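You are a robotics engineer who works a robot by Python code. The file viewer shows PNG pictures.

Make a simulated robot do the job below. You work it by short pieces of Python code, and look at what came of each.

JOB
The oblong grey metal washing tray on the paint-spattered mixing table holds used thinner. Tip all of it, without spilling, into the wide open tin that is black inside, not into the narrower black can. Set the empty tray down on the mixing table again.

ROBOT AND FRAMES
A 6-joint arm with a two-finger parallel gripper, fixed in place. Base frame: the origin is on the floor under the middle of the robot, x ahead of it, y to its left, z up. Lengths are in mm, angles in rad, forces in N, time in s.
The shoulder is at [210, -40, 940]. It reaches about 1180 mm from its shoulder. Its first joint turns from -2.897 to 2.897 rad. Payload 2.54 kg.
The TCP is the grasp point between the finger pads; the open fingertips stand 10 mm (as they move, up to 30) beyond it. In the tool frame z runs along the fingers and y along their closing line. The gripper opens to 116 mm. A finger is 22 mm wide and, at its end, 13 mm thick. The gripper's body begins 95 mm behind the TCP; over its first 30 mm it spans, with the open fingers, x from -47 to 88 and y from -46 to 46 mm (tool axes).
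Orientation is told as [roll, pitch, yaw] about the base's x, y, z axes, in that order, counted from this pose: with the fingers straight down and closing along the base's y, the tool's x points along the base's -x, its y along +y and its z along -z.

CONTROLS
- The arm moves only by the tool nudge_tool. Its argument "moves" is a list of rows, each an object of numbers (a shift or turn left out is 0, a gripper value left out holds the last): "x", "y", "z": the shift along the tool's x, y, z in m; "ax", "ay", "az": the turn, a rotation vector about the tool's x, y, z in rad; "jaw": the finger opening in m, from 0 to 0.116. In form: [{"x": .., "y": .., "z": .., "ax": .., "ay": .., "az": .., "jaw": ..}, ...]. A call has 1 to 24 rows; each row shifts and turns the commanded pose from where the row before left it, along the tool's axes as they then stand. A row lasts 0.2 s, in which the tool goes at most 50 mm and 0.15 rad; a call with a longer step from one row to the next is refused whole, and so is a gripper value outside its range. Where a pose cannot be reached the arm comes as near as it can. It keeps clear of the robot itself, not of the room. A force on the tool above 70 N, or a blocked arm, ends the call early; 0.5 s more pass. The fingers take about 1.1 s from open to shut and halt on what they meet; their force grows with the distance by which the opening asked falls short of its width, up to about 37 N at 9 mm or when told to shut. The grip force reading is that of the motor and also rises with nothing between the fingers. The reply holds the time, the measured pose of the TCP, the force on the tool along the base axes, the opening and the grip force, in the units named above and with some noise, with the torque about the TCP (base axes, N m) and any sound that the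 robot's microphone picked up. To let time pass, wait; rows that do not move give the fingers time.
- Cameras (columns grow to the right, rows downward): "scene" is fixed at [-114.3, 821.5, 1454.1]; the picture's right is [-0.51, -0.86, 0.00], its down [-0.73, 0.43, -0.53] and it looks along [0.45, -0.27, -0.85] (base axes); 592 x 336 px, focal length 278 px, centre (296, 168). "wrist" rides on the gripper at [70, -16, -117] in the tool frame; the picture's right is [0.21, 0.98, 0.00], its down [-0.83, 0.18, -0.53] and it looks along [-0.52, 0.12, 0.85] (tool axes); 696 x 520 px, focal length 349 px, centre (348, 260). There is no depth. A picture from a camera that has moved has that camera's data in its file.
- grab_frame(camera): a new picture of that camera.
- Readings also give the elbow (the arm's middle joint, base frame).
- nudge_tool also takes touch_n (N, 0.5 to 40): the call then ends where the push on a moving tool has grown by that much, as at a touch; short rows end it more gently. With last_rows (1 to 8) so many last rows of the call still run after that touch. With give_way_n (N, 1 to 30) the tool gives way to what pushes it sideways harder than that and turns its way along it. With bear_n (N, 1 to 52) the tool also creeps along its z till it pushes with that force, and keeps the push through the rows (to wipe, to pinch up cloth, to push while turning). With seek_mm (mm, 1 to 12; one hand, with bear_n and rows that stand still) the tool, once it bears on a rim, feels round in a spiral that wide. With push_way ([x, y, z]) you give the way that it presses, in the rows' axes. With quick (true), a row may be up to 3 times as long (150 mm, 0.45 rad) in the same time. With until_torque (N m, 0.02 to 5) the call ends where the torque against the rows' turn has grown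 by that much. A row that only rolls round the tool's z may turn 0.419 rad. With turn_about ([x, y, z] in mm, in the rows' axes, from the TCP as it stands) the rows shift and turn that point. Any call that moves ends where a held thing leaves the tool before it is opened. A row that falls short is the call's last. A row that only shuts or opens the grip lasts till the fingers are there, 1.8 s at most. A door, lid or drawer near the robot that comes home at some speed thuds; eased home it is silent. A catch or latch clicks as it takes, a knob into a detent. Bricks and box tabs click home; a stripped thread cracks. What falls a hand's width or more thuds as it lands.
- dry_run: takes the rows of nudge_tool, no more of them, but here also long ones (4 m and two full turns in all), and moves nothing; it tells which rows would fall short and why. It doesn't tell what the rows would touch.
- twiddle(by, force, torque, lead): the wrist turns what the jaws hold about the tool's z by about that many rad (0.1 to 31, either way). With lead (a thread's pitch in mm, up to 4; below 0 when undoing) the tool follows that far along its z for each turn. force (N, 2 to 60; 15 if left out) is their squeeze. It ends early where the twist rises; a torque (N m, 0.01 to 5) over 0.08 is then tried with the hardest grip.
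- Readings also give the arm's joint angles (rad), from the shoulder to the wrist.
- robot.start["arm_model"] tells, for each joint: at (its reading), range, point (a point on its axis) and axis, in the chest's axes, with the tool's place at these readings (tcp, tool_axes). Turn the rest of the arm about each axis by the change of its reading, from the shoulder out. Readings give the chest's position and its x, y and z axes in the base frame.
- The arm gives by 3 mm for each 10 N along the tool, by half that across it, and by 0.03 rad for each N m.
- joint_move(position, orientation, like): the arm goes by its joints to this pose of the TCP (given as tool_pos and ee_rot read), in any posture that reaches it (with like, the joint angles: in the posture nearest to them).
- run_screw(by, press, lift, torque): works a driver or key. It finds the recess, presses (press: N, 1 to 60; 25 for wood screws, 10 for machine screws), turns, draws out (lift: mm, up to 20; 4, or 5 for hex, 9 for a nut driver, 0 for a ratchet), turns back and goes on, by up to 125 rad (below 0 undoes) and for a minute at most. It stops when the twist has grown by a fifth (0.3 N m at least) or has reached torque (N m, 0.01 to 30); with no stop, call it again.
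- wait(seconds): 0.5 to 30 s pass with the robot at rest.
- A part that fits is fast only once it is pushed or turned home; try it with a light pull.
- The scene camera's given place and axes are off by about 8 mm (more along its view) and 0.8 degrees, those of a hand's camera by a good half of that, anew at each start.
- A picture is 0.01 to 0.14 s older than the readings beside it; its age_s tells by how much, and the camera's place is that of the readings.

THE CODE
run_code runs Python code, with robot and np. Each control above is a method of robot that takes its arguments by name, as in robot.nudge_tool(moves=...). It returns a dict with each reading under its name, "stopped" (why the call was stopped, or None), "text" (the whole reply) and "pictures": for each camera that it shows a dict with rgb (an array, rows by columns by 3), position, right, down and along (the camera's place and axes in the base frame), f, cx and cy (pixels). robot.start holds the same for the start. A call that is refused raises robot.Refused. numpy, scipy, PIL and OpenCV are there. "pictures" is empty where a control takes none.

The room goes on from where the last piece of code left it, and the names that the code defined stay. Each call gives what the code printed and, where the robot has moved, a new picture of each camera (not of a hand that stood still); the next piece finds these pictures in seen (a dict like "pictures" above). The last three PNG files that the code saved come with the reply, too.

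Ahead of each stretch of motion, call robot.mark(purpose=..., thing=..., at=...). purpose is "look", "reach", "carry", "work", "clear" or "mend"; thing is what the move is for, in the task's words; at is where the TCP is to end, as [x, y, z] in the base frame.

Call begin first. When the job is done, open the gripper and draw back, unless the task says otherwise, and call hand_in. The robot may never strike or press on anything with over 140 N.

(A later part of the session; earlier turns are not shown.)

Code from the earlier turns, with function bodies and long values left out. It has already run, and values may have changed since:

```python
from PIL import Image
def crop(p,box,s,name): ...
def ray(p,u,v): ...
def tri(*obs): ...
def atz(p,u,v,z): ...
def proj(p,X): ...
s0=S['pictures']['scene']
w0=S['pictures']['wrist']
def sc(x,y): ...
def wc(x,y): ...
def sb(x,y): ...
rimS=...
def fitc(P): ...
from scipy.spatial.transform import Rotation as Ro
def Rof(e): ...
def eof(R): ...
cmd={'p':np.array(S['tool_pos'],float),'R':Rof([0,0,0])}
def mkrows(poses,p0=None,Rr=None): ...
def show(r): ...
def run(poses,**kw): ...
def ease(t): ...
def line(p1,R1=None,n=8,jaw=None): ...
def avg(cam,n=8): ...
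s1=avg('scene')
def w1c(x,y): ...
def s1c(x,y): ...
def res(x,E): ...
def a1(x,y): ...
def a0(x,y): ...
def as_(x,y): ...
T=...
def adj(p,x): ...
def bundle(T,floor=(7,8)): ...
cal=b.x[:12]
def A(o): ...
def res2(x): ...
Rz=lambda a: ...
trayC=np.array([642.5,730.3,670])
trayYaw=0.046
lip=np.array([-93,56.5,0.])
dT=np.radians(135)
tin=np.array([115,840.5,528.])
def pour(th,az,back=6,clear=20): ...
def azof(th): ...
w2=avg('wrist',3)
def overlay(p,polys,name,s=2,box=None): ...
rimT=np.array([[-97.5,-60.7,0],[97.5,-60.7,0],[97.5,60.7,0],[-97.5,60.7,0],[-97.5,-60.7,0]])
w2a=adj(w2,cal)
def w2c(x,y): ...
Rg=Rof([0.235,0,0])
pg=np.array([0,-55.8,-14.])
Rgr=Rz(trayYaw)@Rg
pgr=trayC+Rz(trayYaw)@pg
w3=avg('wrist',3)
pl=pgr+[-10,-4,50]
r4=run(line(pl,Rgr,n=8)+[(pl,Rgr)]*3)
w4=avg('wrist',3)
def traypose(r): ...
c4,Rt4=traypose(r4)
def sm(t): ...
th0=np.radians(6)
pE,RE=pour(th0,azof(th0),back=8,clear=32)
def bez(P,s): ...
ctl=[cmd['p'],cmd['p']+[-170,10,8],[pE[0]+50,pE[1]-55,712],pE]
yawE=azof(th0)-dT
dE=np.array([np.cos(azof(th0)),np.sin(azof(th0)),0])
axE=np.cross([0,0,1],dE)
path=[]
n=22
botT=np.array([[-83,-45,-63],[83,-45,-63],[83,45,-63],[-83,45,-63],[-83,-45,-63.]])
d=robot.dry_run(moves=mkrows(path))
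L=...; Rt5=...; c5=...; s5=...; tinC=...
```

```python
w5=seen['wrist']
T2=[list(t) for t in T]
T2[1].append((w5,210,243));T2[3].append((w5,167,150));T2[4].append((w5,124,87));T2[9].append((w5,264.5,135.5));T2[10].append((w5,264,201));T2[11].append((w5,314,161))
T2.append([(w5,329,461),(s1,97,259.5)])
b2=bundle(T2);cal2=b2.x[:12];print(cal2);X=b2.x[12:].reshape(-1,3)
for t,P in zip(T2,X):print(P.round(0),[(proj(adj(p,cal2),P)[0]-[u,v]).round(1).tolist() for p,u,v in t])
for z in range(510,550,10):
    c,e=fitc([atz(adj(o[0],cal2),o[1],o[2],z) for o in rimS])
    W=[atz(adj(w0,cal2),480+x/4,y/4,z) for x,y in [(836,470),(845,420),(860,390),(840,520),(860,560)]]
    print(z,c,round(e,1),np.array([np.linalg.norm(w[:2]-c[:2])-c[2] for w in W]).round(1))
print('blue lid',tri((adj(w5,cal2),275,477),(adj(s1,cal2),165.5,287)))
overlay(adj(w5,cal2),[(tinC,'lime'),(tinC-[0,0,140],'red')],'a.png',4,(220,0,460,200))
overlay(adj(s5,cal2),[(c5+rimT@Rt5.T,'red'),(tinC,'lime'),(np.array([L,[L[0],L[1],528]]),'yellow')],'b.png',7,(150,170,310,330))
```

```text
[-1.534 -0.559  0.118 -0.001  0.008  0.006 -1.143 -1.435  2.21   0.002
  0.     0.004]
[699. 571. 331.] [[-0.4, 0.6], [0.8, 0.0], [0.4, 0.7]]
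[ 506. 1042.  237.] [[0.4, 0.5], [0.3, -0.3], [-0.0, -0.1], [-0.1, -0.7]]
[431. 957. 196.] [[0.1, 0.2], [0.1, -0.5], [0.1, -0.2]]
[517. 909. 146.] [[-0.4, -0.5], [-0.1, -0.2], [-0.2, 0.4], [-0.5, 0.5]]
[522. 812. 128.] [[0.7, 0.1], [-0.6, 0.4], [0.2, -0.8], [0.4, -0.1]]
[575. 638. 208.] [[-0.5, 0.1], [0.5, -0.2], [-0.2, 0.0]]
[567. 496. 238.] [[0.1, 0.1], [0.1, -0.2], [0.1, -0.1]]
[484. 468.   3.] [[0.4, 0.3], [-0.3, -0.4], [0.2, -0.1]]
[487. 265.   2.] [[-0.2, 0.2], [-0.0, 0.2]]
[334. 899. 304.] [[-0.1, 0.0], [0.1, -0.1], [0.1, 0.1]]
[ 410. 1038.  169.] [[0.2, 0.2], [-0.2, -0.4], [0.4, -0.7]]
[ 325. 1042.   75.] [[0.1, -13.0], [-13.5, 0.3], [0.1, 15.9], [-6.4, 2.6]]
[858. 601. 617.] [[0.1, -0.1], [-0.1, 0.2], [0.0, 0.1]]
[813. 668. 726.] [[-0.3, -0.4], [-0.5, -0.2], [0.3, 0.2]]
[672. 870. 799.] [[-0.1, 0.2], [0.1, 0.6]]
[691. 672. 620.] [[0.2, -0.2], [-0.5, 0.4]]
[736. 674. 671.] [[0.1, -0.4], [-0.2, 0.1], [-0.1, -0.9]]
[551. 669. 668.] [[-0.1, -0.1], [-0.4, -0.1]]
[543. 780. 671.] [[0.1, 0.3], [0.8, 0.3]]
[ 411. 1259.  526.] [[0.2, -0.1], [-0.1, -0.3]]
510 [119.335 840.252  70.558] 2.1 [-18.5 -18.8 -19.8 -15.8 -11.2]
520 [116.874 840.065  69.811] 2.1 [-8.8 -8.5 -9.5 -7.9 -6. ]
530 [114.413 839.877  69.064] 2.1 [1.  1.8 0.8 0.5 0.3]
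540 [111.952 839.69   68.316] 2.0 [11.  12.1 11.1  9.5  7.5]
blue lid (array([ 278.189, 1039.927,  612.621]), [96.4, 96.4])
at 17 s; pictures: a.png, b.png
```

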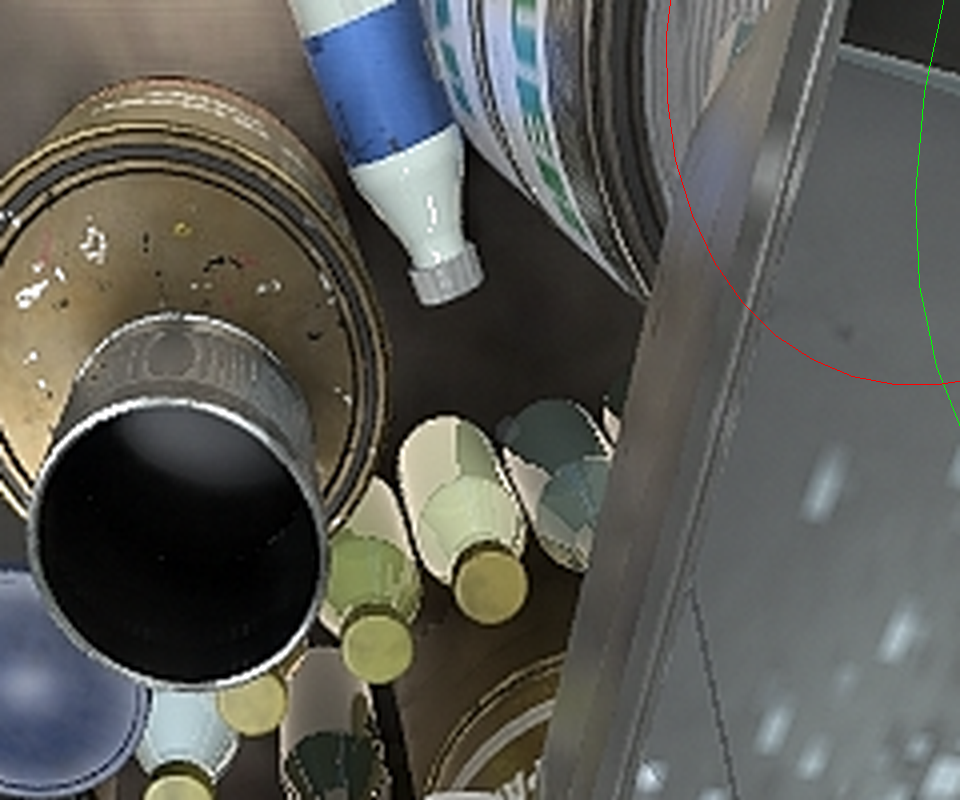

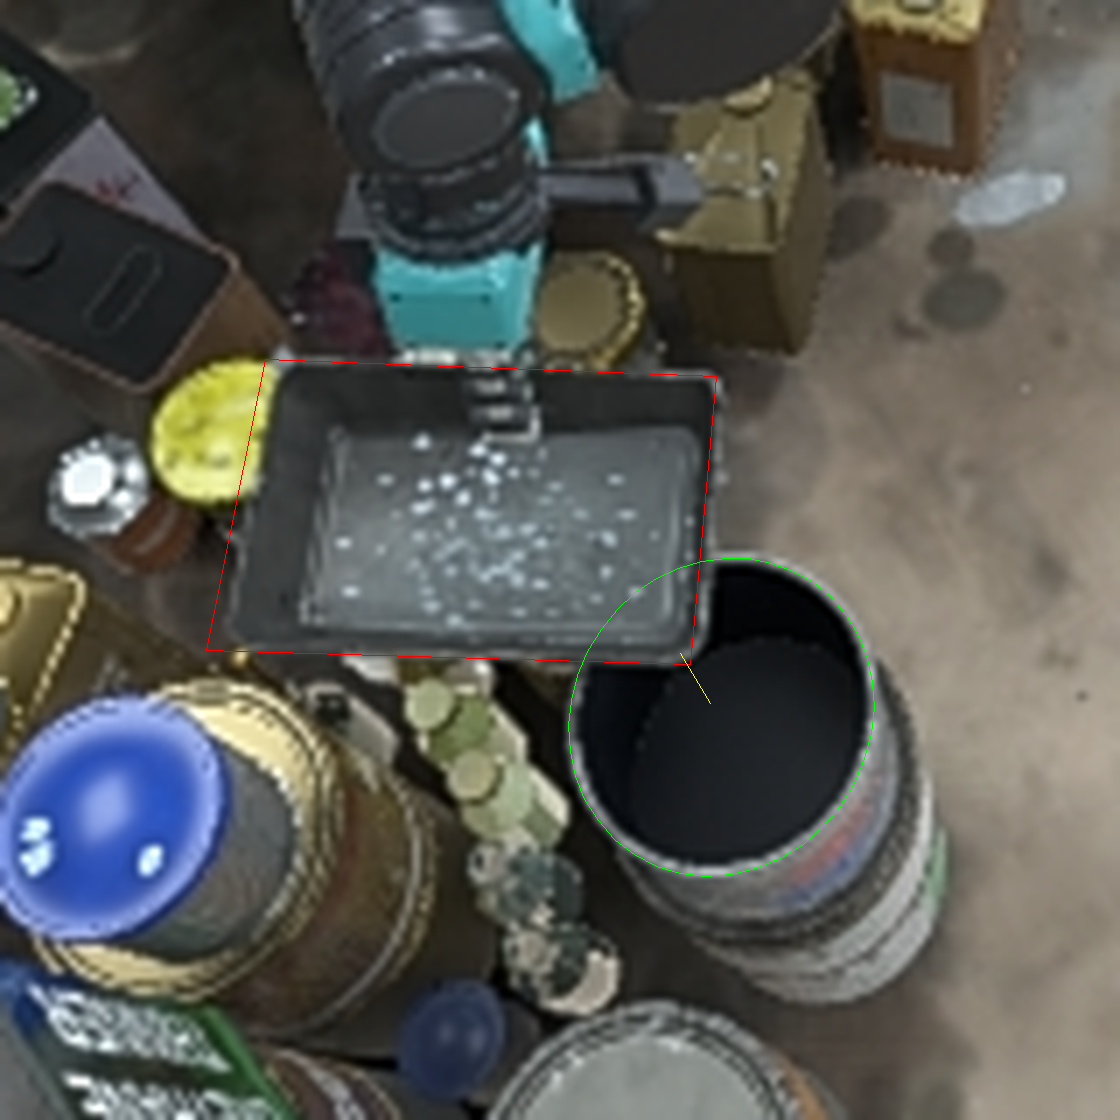

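```python
cal=cal2;tin=np.array([117,843.5,529.])
from scipy.interpolate import PchipInterpolator as PI
ths=PI([0,1,4,9,14,24],[6,7,14,25,31,40])(np.arange(1,25))
path=[pour(np.radians(t),azof(np.radians(t)),back=8,clear=31-16*sm((t-6)/20)) for t in ths]
pF,RF=pour(np.radians(100),azof(np.radians(100)),back=4,clear=24)
d=robot.dry_run(moves=mkrows(path));print(d['text'])
if 'every row' in d['text']:
    robot.mark(purpose='work',thing='used thinner from the tray into the wide open tin',at=[float(v) for v in pF])
    r6=run(path)
    s6=r6['pictures']['scene']
    c6,Rt6=traypose(r6);L=c6+Rt6@lip
    overlay(adj(s6,cal),[(np.array([L,[L[0],L[1],528]]),'yellow')],'a.png',7,(150,170,310,330))
```

```text
every row is in reach
clock: 22.7
tool_pos: [239.2, 877.4, 665.5]
ee_rot: [-0.299, -0.476, 1.294]
contact_force: [0.1, -0.3, -2.4]
wrist_torque: [-0.01, -0.02, 0.0]
width: 2.6
finger_force: 34.0
joint angles: [-1.655, 1.189, 0.0, 2.189, -0.468, 1.257, 0.508]
elbow: [176.1, 370.3, 1105.4]
joints allow a turn about the tool's z of: [2.443, -3.491]
chest position: [211.0, 3.2, 939.7]
chest axes: [[1.0, 0.0, -0.0004], [0.0, 1.0, -0.0025], [0.0004, 0.0025, 1.0]]
Traceback (most recent call last):
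  File "code17", line 11, in <module>
    s6=r6['pictures']['scene']
       ~~~~~~~~~~~~~~^^^^^^^^^
KeyError: 'scene'
at 23 s; pictures: scene, wrist
```

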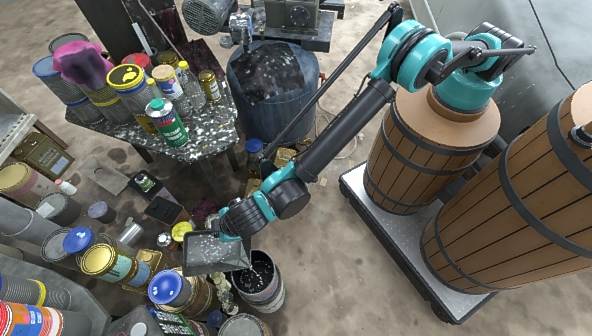

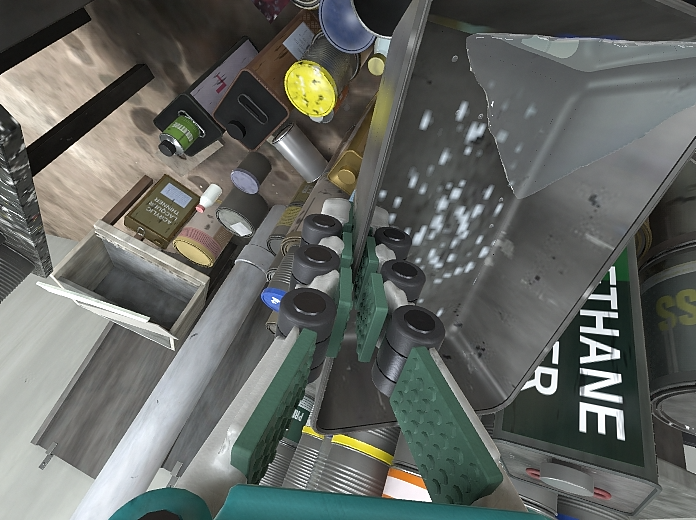

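```python
s6=seen['scene']
c6,Rt6=traypose(r6);L=c6+Rt6@lip;print(L)
crop(s6,(170,200,310,330),8,'a.png')
```

```text
[122.419 846.131 582.792]
at 23 s; pictures: a.png
```

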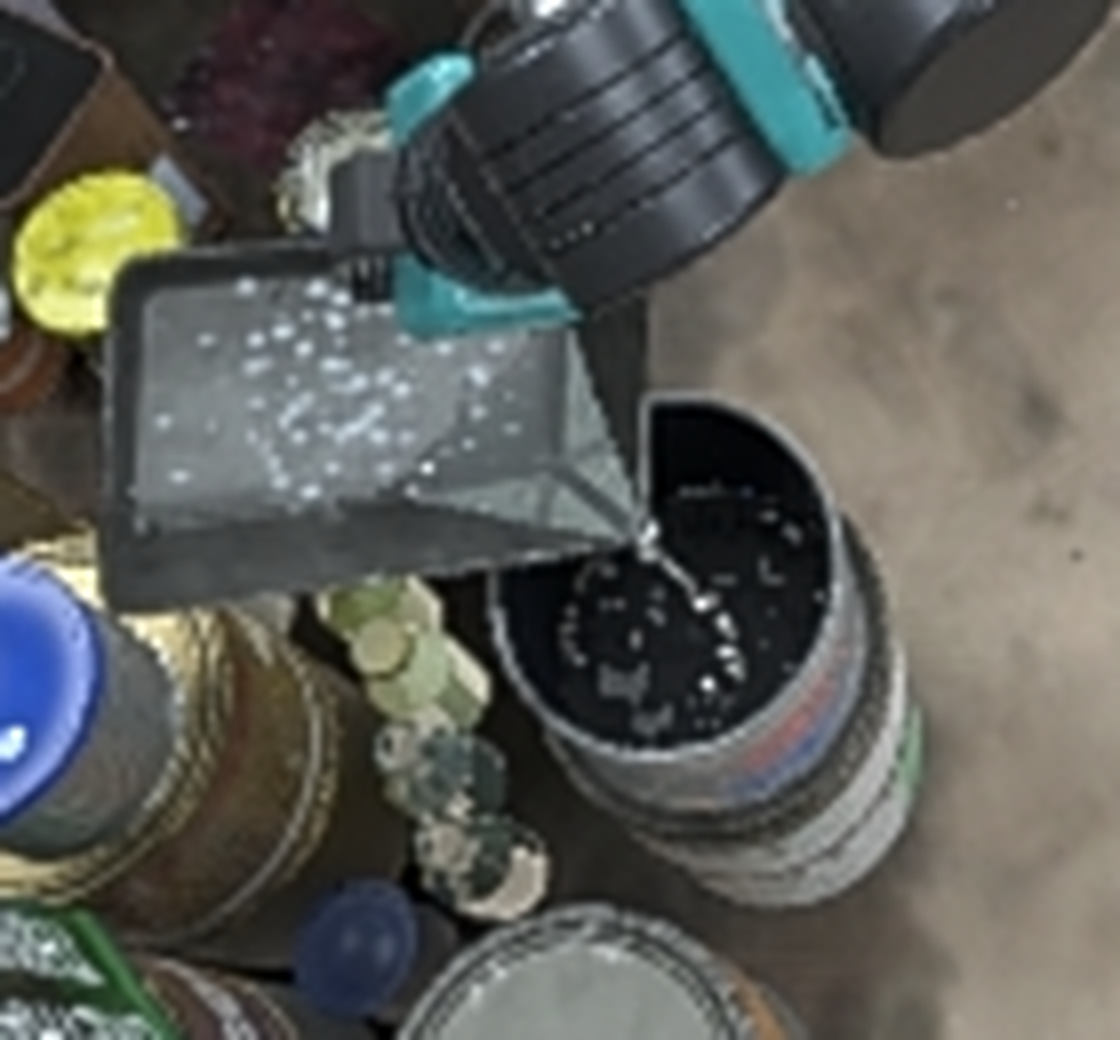

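```python
ths=PI([0,10,20,30,36,38],[40,50,64,86,98.5,100])(np.arange(1,39))
def pp(t):return pour(np.radians(t),azof(np.radians(t)),back=8-4*sm((t-60)/40),clear=15+9*sm((t-50)/50))
path=[pp(t) for t in ths]
d=robot.dry_run(moves=mkrows(path[1::2]));print(d['text'])
if 'every row' in d['text']:
    robot.mark(purpose='work',thing='used thinner from the tray into the wide open tin',at=[float(v) for v in path[-1][0]])
    r7=run(path[:22])
    s7=robot.grab_frame(camera='scene')['pictures']['scene'];crop(s7,(170,200,310,330),6,'a.png')
    if not r7['stopped']:
        r8=run(path[22:]+[path[-1]]*8)
```

```text
every row is in reach
clock: 31.6
tool_pos: [189.1, 866.7, 689.5]
ee_rot: [-0.808, -0.713, 1.702]
contact_force: [0.3, -0.7, -0.1]
wrist_torque: [-0.04, -0.07, -0.03]
width: 2.6
finger_force: 33.5
joint angles: [-1.801, 1.204, 0.0, 2.36, -0.972, 1.182, 0.625]
elbow: [115.4, 364.4, 1100.0]
joints allow a turn about the tool's z of: [2.269, -3.491]
chest position: [210.9, 3.1, 939.7]
chest axes: [[1.0, 0.0, -0.0003], [0.0, 1.0, -0.0024], [0.0003, 0.0024, 1.0]]
clock: 37.3
tool_pos: [117.4, 829.1, 701.8]
ee_rot: [-1.576, -0.77, 2.365]
contact_force: [0.1, 1.0, -1.4]
mean force: [-0.19, -0.03, -0.8]
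wrist_torque: [-0.03, 0.01, 0.0]
width: 2.6
finger_force: 33.8
joint angles: [-1.936, 1.347, 0.0, 2.587, -1.576, 1.145, 0.773]
elbow: [55.1, 366.6, 1039.6]
joints allow a turn about the tool's z of: [2.094, -3.665]
chest position: [210.8, 2.9, 939.8]
chest axes: [[1.0, 0.0, -0.0002], [0.0, 1.0, -0.0022], [0.0002, 0.0022, 1.0]]
at 37 s; pictures: scene, wrist, a.png
```

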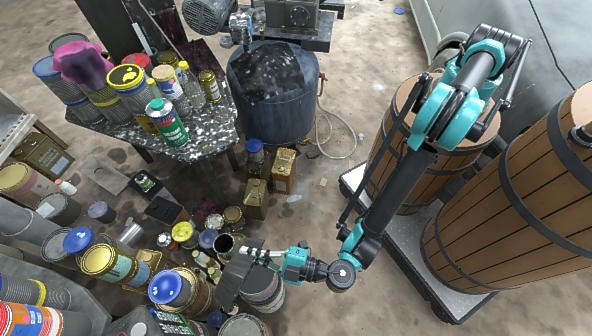

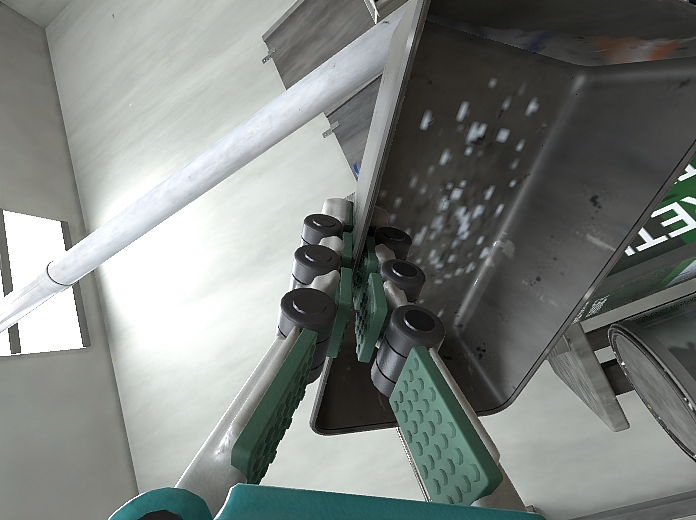

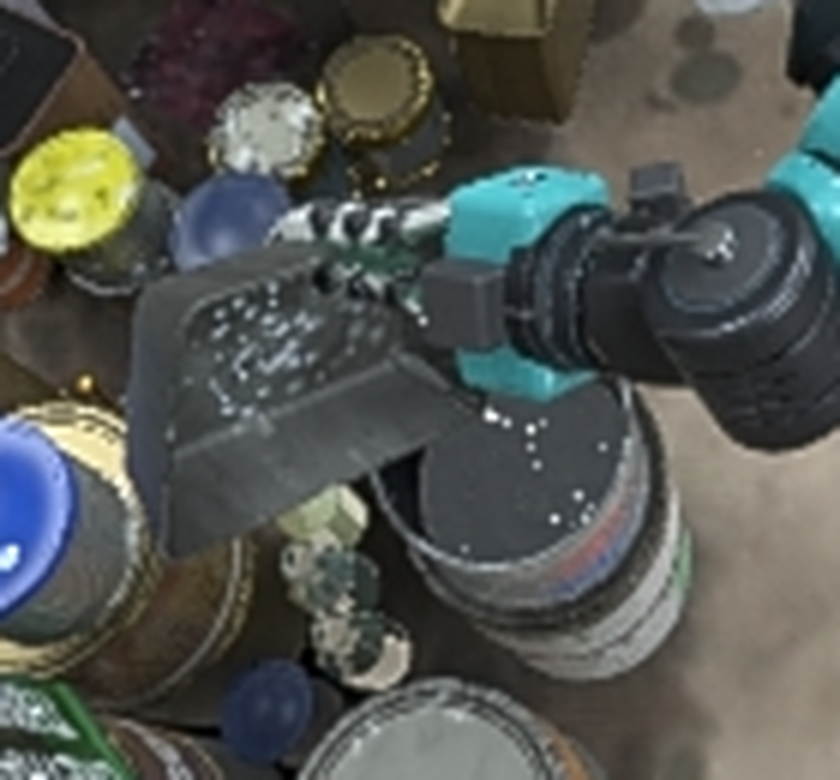

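```python
w8=avg('wrist',3);s8=avg('scene',3)
q=dict(w8);q['rgb']=np.clip(w8['rgb']*1.8,0,255)
crop(q,(350,0,696,440),3,'a.png')
crop(s8,(190,210,330,336),7,'b.png')
```

```text
at 37 s; pictures: a.png, b.png
```

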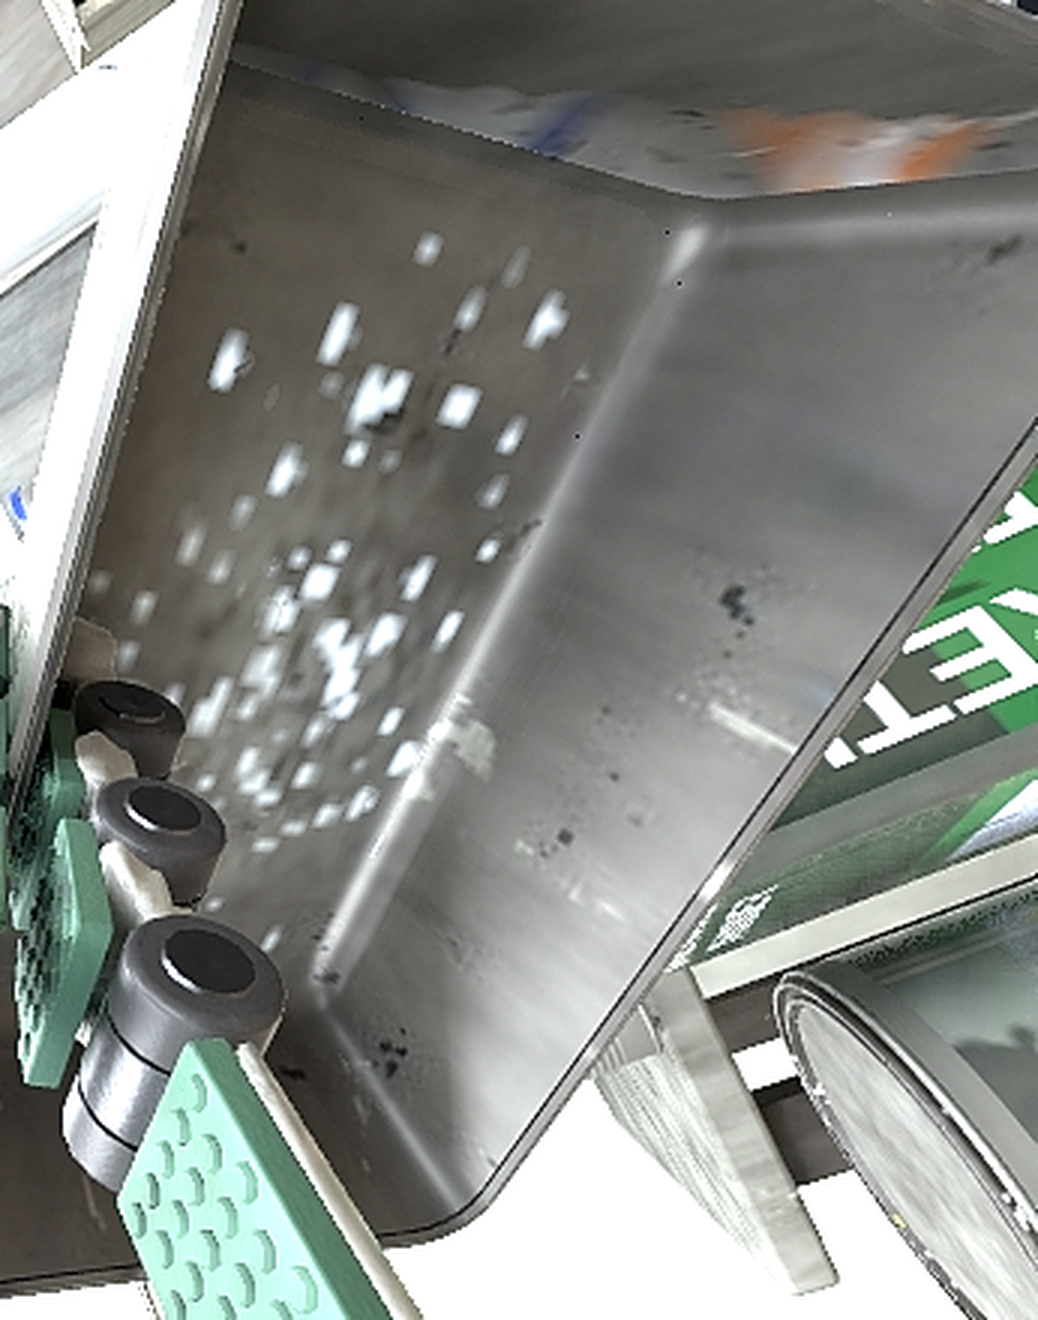

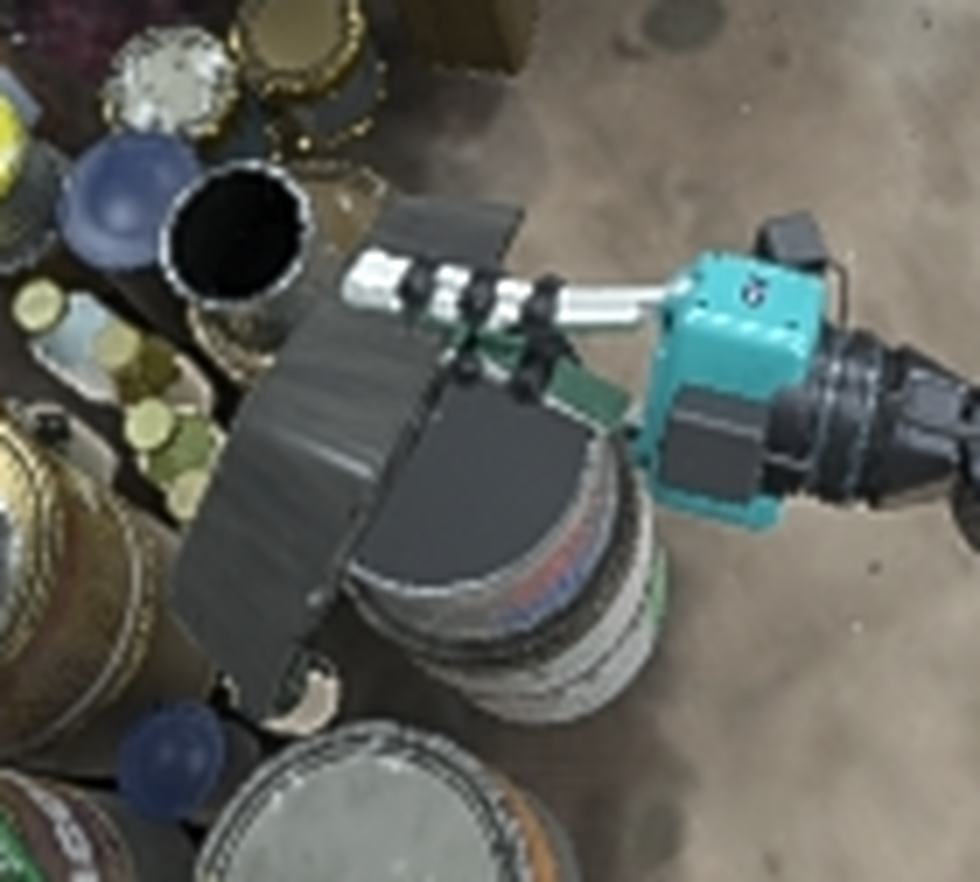

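```python
pA=pgr+[0,0,14]
ctl=[cmd['p'],[290,880,740],[400,670,730],[625,670,745],pA]
n=24;path=[];prev=(cmd['p'],cmd['R'])
for i in range(1,n+1):
    t=i/n;s=ease(t)
    th=np.radians(100)*(1-sm(t/0.8));yw=(azof(np.radians(100))-dT)*(1-sm(t/0.82))+trayYaw*sm(t/0.82)
    Rt=Rz(yw)@Ro.from_rotvec(np.cross([0,0,1],[np.cos(dT),np.sin(dT),0])*th).as_matrix()
    path.append((bez(ctl,s),Rt@Rg))
def gen(n):
    out=[]
    for i in range(1,n+1):
        t=i/n;s=ease(t)
        th=np.radians(100)*(1-sm(t/0.7));k=sm(t/0.78);yw=(azof(np.radians(100))-dT)*(1-k)+trayYaw*k
        Rt=Rz(yw)@Ro.from_rotvec(np.cross([0,0,1],[np.cos(dT),np.sin(dT),0])*th).as_matrix()
        out.append((bez(ctl,s),Rt@Rg))
    return out
def trap(t,a=.2):
    t=np.clip(t,0,1);v=1/(1-a)
    return v*t*t/(2*a) if t<a else (1-v*(1-t)**2/(2*a) if t>1-a else v*(t-a/2))
path=[]
for i in range(1,n+1):
    t=i/n;s=ease(t**1.15);k=trap(t/0.82)
    th=np.radians(100)*(1-k);yw=(azof(np.radians(100))-dT)*(1-k)+trayYaw*k
    Rt=Rz(yw)@Ro.from_rotvec(np.cross([0,0,1],[np.cos(dT),np.sin(dT),0])*th).as_matrix()
    path.append((bez(ctl,s),Rt@Rg))
for p,R in path:
    Rt=R@Rg.T;c=p-Rt@pg;Q=c+rimT@Rt.T;B=c+botT@Rt.T
    print(p.round(0),'step',round(np.linalg.norm(p-prev[0])),round(Ro.from_matrix(R@prev[1].T).magnitude(),3),'maxx',Q[:,0].max().round(0),'A',Q[2].round(0),'D',Q[3].round(0),'botD',B[3].round(0));prev=(p,R)
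print(robot.dry_run(moves=mkrows(path))['text'])
```

```text
[120. 828. 701.] step 1 0.018 maxx 159.0 A [ 23. 945. 685.] D [121. 845. 549.] botD [169. 879. 580.]
[125. 830. 702.] step 5 0.054 maxx 159.0 A [ 31. 949. 687.] D [120. 843. 550.] botD [171. 875. 578.]
[133. 832. 703.] step 9 0.089 maxx 160.0 A [ 45. 956. 689.] D [120. 840. 552.] botD [174. 870. 576.]
[146. 834. 706.] step 13 0.125 maxx 162.0 A [ 66. 964. 693.] D [120. 837. 556.] botD [178. 864. 574.]
[162. 835. 709.] step 17 0.141 maxx 165.0 A [ 93. 971. 698.] D [122. 834. 562.] botD [184. 857. 573.]
[183. 835. 713.] step 21 0.141 maxx 173.0 A [125. 976. 704.] D [128. 833. 571.] botD [192. 851. 575.]
[208. 832. 717.] step 25 0.141 maxx 210.0 A [162. 977. 710.] D [137. 831. 582.] botD [203. 843. 578.]
[237. 824. 721.] step 30 0.141 maxx 252.0 A [202. 973. 716.] D [152. 829. 595.] botD [217. 835. 583.]
[268. 812. 725.] step 34 0.141 maxx 297.0 A [247. 963. 721.] D [171. 824. 608.] botD [235. 824. 590.]
[303. 796. 727.] step 38 0.141 maxx 345.0 A [294. 948. 726.] D [194. 817. 622.] botD [256. 812. 597.]
[341. 777. 730.] step 42 0.141 maxx 394.0 A [345. 929. 731.] D [223. 809. 637.] botD [281. 799. 605.]
[380. 756. 731.] step 45 0.141 maxx 444.0 A [398. 907. 734.] D [257. 800. 652.] botD [310. 786. 614.]
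[421. 735. 731.] step 46 0.141 maxx 495.0 A [452. 885. 736.] D [295. 793. 667.] botD [342. 776. 623.]
[462. 717. 730.] step 45 0.141 maxx 544.0 A [507. 862. 737.] D [335. 787. 682.] botD [376. 768. 633.]
[501. 701. 727.] step 43 0.141 maxx 590.0 A [560. 842. 736.] D [378. 784. 695.] botD [412. 765. 642.]
[538. 689. 723.] step 39 0.14 maxx 631.0 A [609. 824. 734.] D [420. 784. 708.] botD [447. 765. 650.]
[570. 681. 717.] step 34 0.114 maxx 666.0 A [651. 810. 729.] D [458. 785. 715.] botD [480. 767. 655.]
[596. 676. 709.] step 28 0.078 maxx 693.0 A [684. 800. 723.] D [490. 785. 717.] botD [507. 769. 655.]
[616. 674. 701.] step 22 0.042 maxx 714.0 A [708. 796. 715.] D [513. 786. 714.] botD [528. 770. 651.]
[630. 674. 692.] step 16 0.008 maxx 728.0 A [722. 795. 706.] D [527. 786. 706.] botD [542. 771. 643.]
[638. 674. 683.] step 12 0.0 maxx 736.0 A [730. 795. 697.] D [536. 786. 697.] botD [551. 771. 634.]
[643. 674. 676.] step 8 0.0 maxx 740.0 A [735. 795. 690.] D [540. 786. 690.] botD [555. 771. 627.]
[645. 674. 672.] step 5 0.0 maxx 742.0 A [737. 795. 686.] D [542. 786. 686.] botD [557. 771. 623.]
[645. 675. 670.] step 2 0.0 maxx 743.0 A [737. 795. 684.] D [542. 786. 684.] botD [558. 771. 621.]
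every row is in reach
at 37 s; pictures: scene, wrist
```

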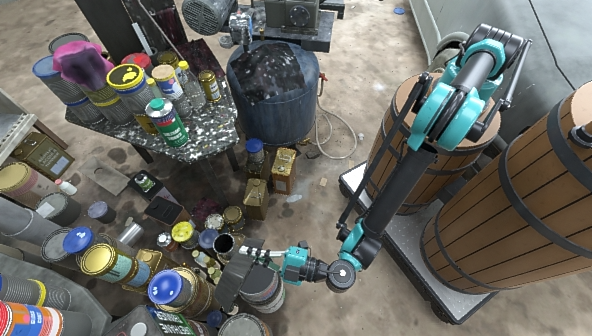

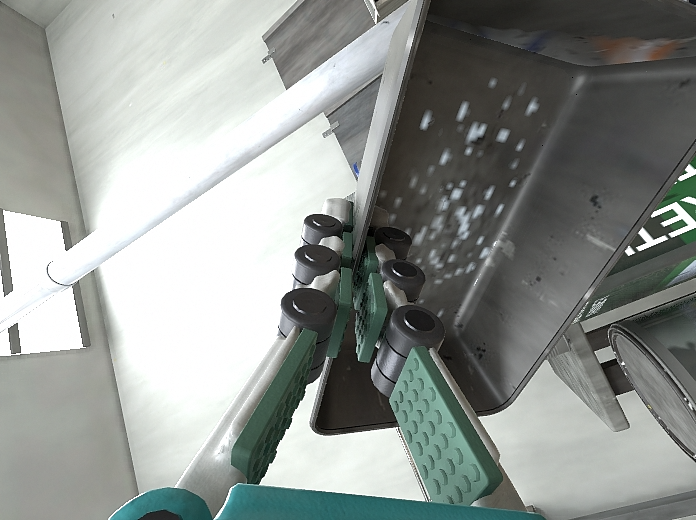

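```python
ctl=[cmd['p'],[270,870,740],[380,630,730],[630,645,745],pA]
path=[];prev=(cmd['p'],cmd['R']);mx=0;gm=1e9
for i in range(1,n+1):
    t=i/n;s=0.5*ease(t**1.15)+0.5*trap(t**1.15,.3);k=trap(t/0.8)
    th=np.radians(100)*(1-k);yw=(azof(np.radians(100))-dT)*(1-k)+trayYaw*k
    Rt=Rz(yw)@Ro.from_rotvec(np.cross([0,0,1],[np.cos(dT),np.sin(dT),0])*th).as_matrix()
    path.append((bez(ctl,s),Rt@Rg))
mr=0;lowT=1e9
for p,R in path:
    Rt=R@Rg.T;c=p-Rt@pg;Q=c+rimT@Rt.T;B=c+botT@Rt.T
    mx=max(mx,np.linalg.norm(p-prev[0]));mr=max(mr,Ro.from_matrix(R@prev[1].T).magnitude());prev=(p,R)
    gm=min(gm,np.linalg.norm(Q[2,:2]-[672,870]));lowT=min(lowT,Q[:,2].min(),B[:,2].min())
print(mx,mr,gm,lowT)
d=robot.dry_run(moves=mkrows(path));print(d['text'])
if 'every row' in d['text'] and mx<50 and mr<.15 and gm>70 and lowT>545:
    robot.mark(purpose='carry',thing='empty tray back to the mixing table',at=[float(v) for v in pgr])
    r9=run(path)
```

```text
45.6122146320698 0.1443318369974694 84.50268382470014 548.9420948808894
every row is in reach
clock: 43.1
tool_pos: [643.3, 673.9, 672.3]
ee_rot: [0.234, -0.002, 0.049]
contact_force: [-0.2, -1.3, -0.5]
wrist_torque: [-0.09, 0.01, 0.0]
width: 2.6
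finger_force: 33.6
joint angles: [-0.984, 1.038, 0.0, 2.265, 0.14, 1.377, 0.923]
elbow: [424.1, 282.7, 1166.8]
joints allow a turn about the tool's z of: [2.094, -3.84]
chest position: [209.2, 2.1, 939.1]
chest axes: [[1.0, 0.0, -0.0008], [0.0, 1.0, -0.0019], [0.0008, 0.0019, 1.0]]
at 43 s; pictures: scene, wrist
```

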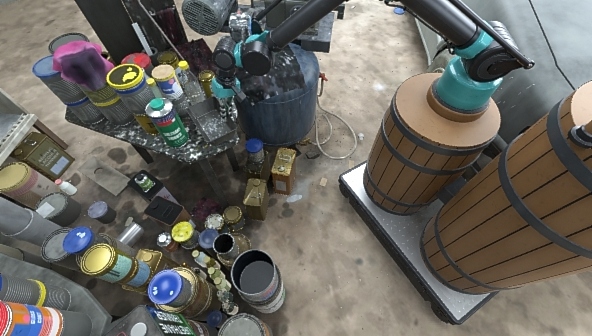

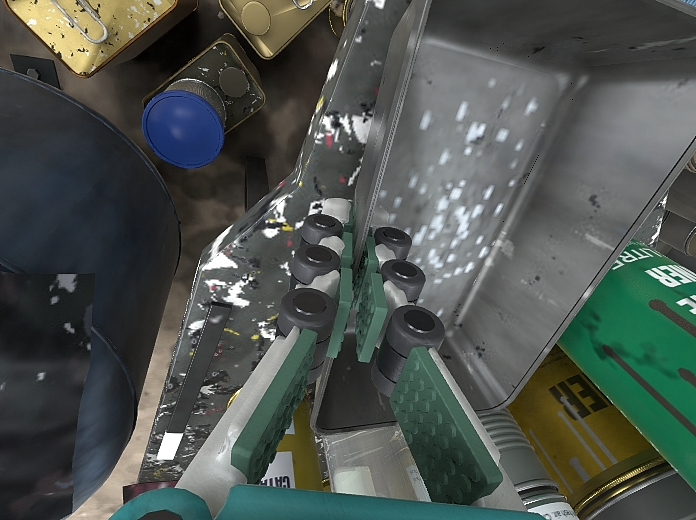

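```python
robot.mark(purpose='carry',thing='empty tray back to the mixing table',at=[float(v) for v in pgr])
r10=run(line(pgr-[0,0,1.5],Rgr,n=6),touch_n=3)
```

```text
clock: 45.1
tool_pos: [643.4, 674.0, 657.9]
ee_rot: [0.242, 0.002, 0.046]
contact_force: [0.8, 0.4, 0.0]
wrist_torque: [0.04, -0.04, 0.0]
width: 2.6
finger_force: 33.5
joint angles: [-0.983, 1.061, 0.0, 2.29, 0.148, 1.375, 0.92]
elbow: [427.1, 285.2, 1158.5]
joints allow a turn about the tool's z of: [2.094, -3.84]
chest position: [209.2, 2.0, 939.1]
chest axes: [[1.0, 0.0, -0.0008], [0.0, 1.0, -0.0019], [0.0008, 0.0019, 1.0]]
stopped in row 6: the force on the tool changed by as much as was asked; the commanded pose now lies on the row's line, as far along as the tool got
at 45 s; pictures: scene, wrist
```

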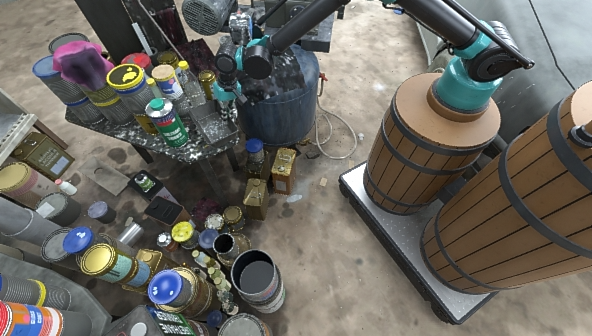

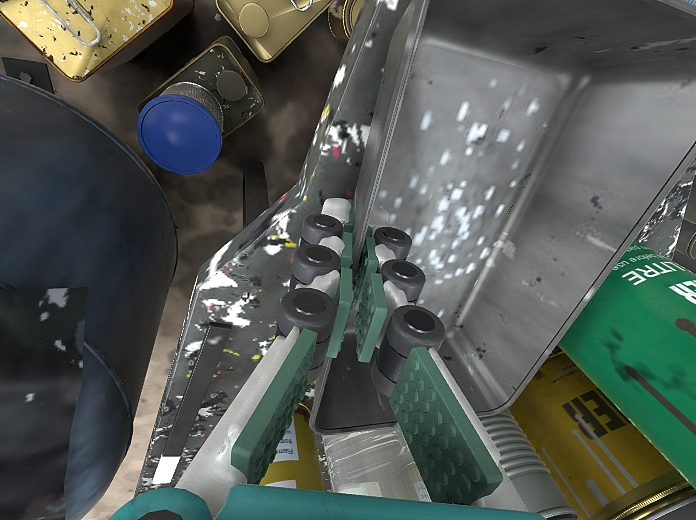

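```python
p0=cmd['p'].copy();Rc=cmd['R'].copy();zc=Rc[:,2]
pend=np.array([585,620,815.])
robot.mark(purpose='clear',thing='grey metal washing tray',at=[float(v) for v in pend])
ctl=[p0,p0-70*zc,p0-120*zc,pend]
path=[(p0,Rc,28)]+[(bez(ctl,ease(i/10)),Rc,28 if i<5 else 116) for i in range(1,11)]
r11=run(path)
w11=avg('wrist',2);s11=avg('scene',6)
overlay(adj(w11,cal),[(trayC+rimT@Rz(trayYaw).T,'red')],'a.png')
a=np.asarray(s0['rgb'],float)[20:336,30:330];bb=s11['rgb'][20:336,30:330]
Image.fromarray(np.hstack([a,bb]).astype(np.uint8)).resize((1800,948),Image.LANCZOS).save('b.png')
Image.fromarray(np.clip(np.abs(a-bb)*4,0,255).astype(np.uint8)).resize((900,948),Image.LANCZOS).save('c.png')
```

```text
clock: 48.1
tool_pos: [584.6, 621.4, 816.2]
ee_rot: [0.234, -0.002, 0.047]
contact_force: [-0.9, 0.0, 0.4]
wrist_torque: [-0.01, -0.03, -0.02]
width: 116.2
finger_force: 0.1
joint angles: [-1.014, 0.698, 0.0, 2.178, 0.131, 1.375, 0.955]
elbow: [361.7, 203.2, 1280.7]
joints allow a turn about the tool's z of: [1.92, -3.84]
chest position: [209.1, 1.8, 939.1]
chest axes: [[1.0, 0.0, -0.0008], [0.0, 1.0, -0.0016], [0.0008, 0.0016, 1.0]]
at 48 s; pictures: scene, wrist, a.png, b.png, c.png
```

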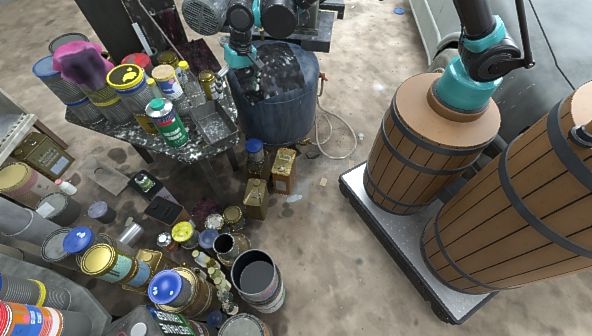

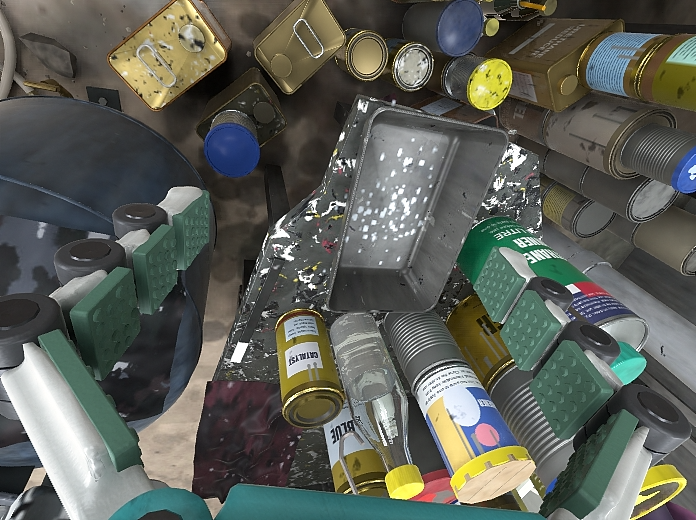

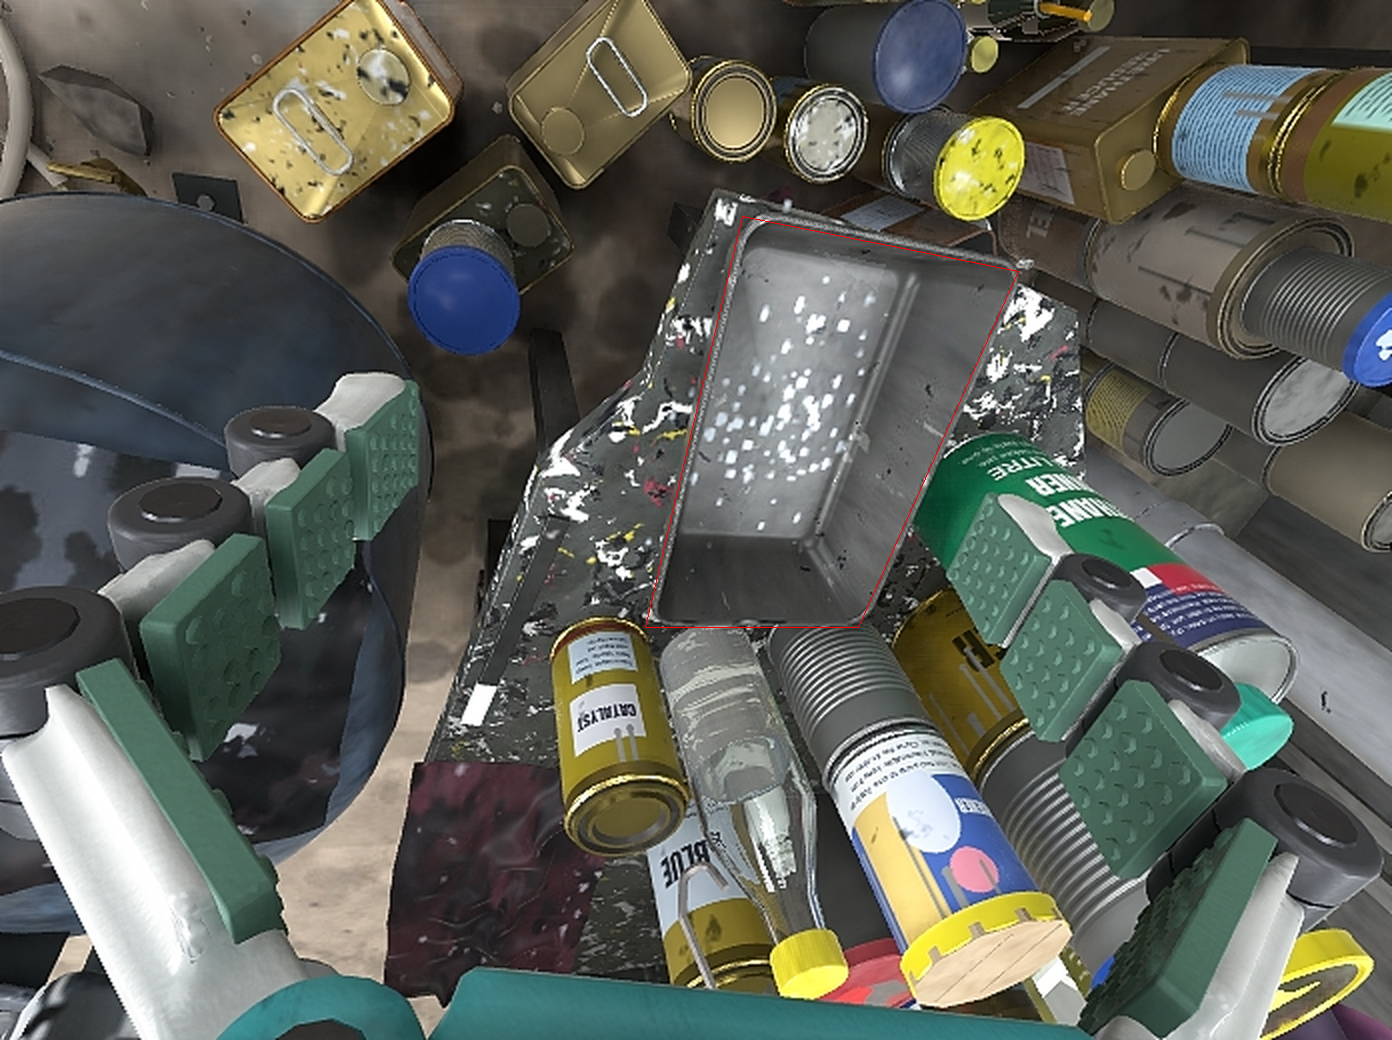

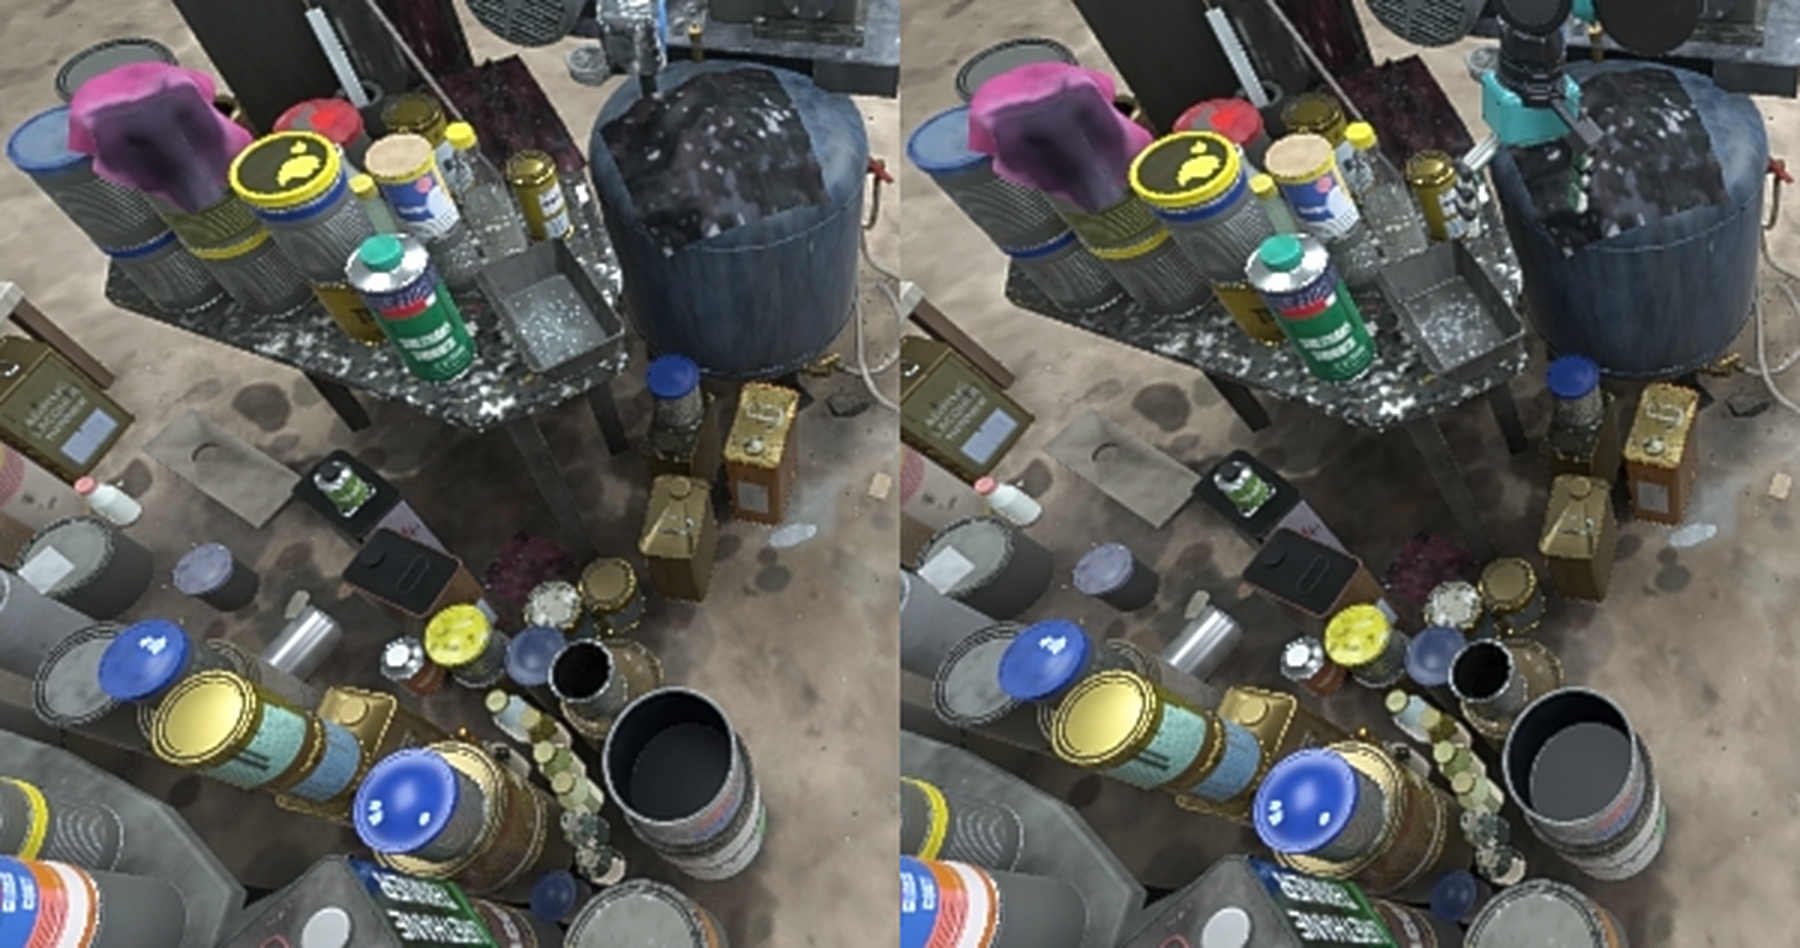

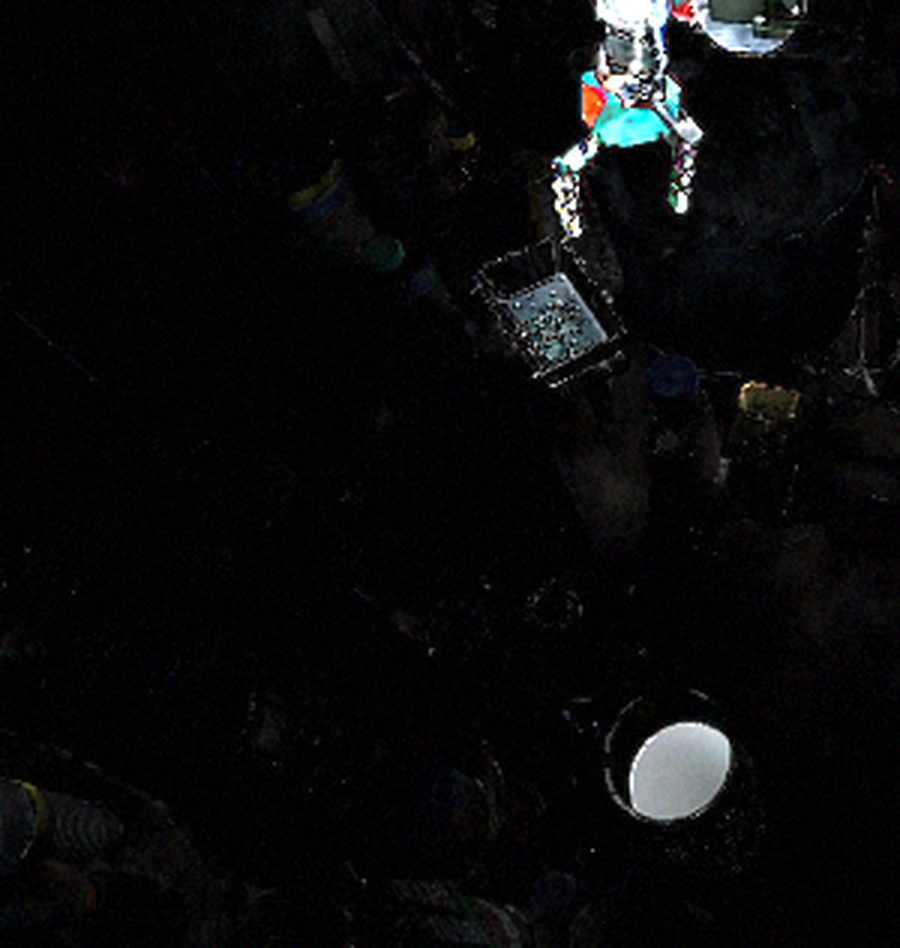

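Request:
hand_in()

```text
Handed in.
```

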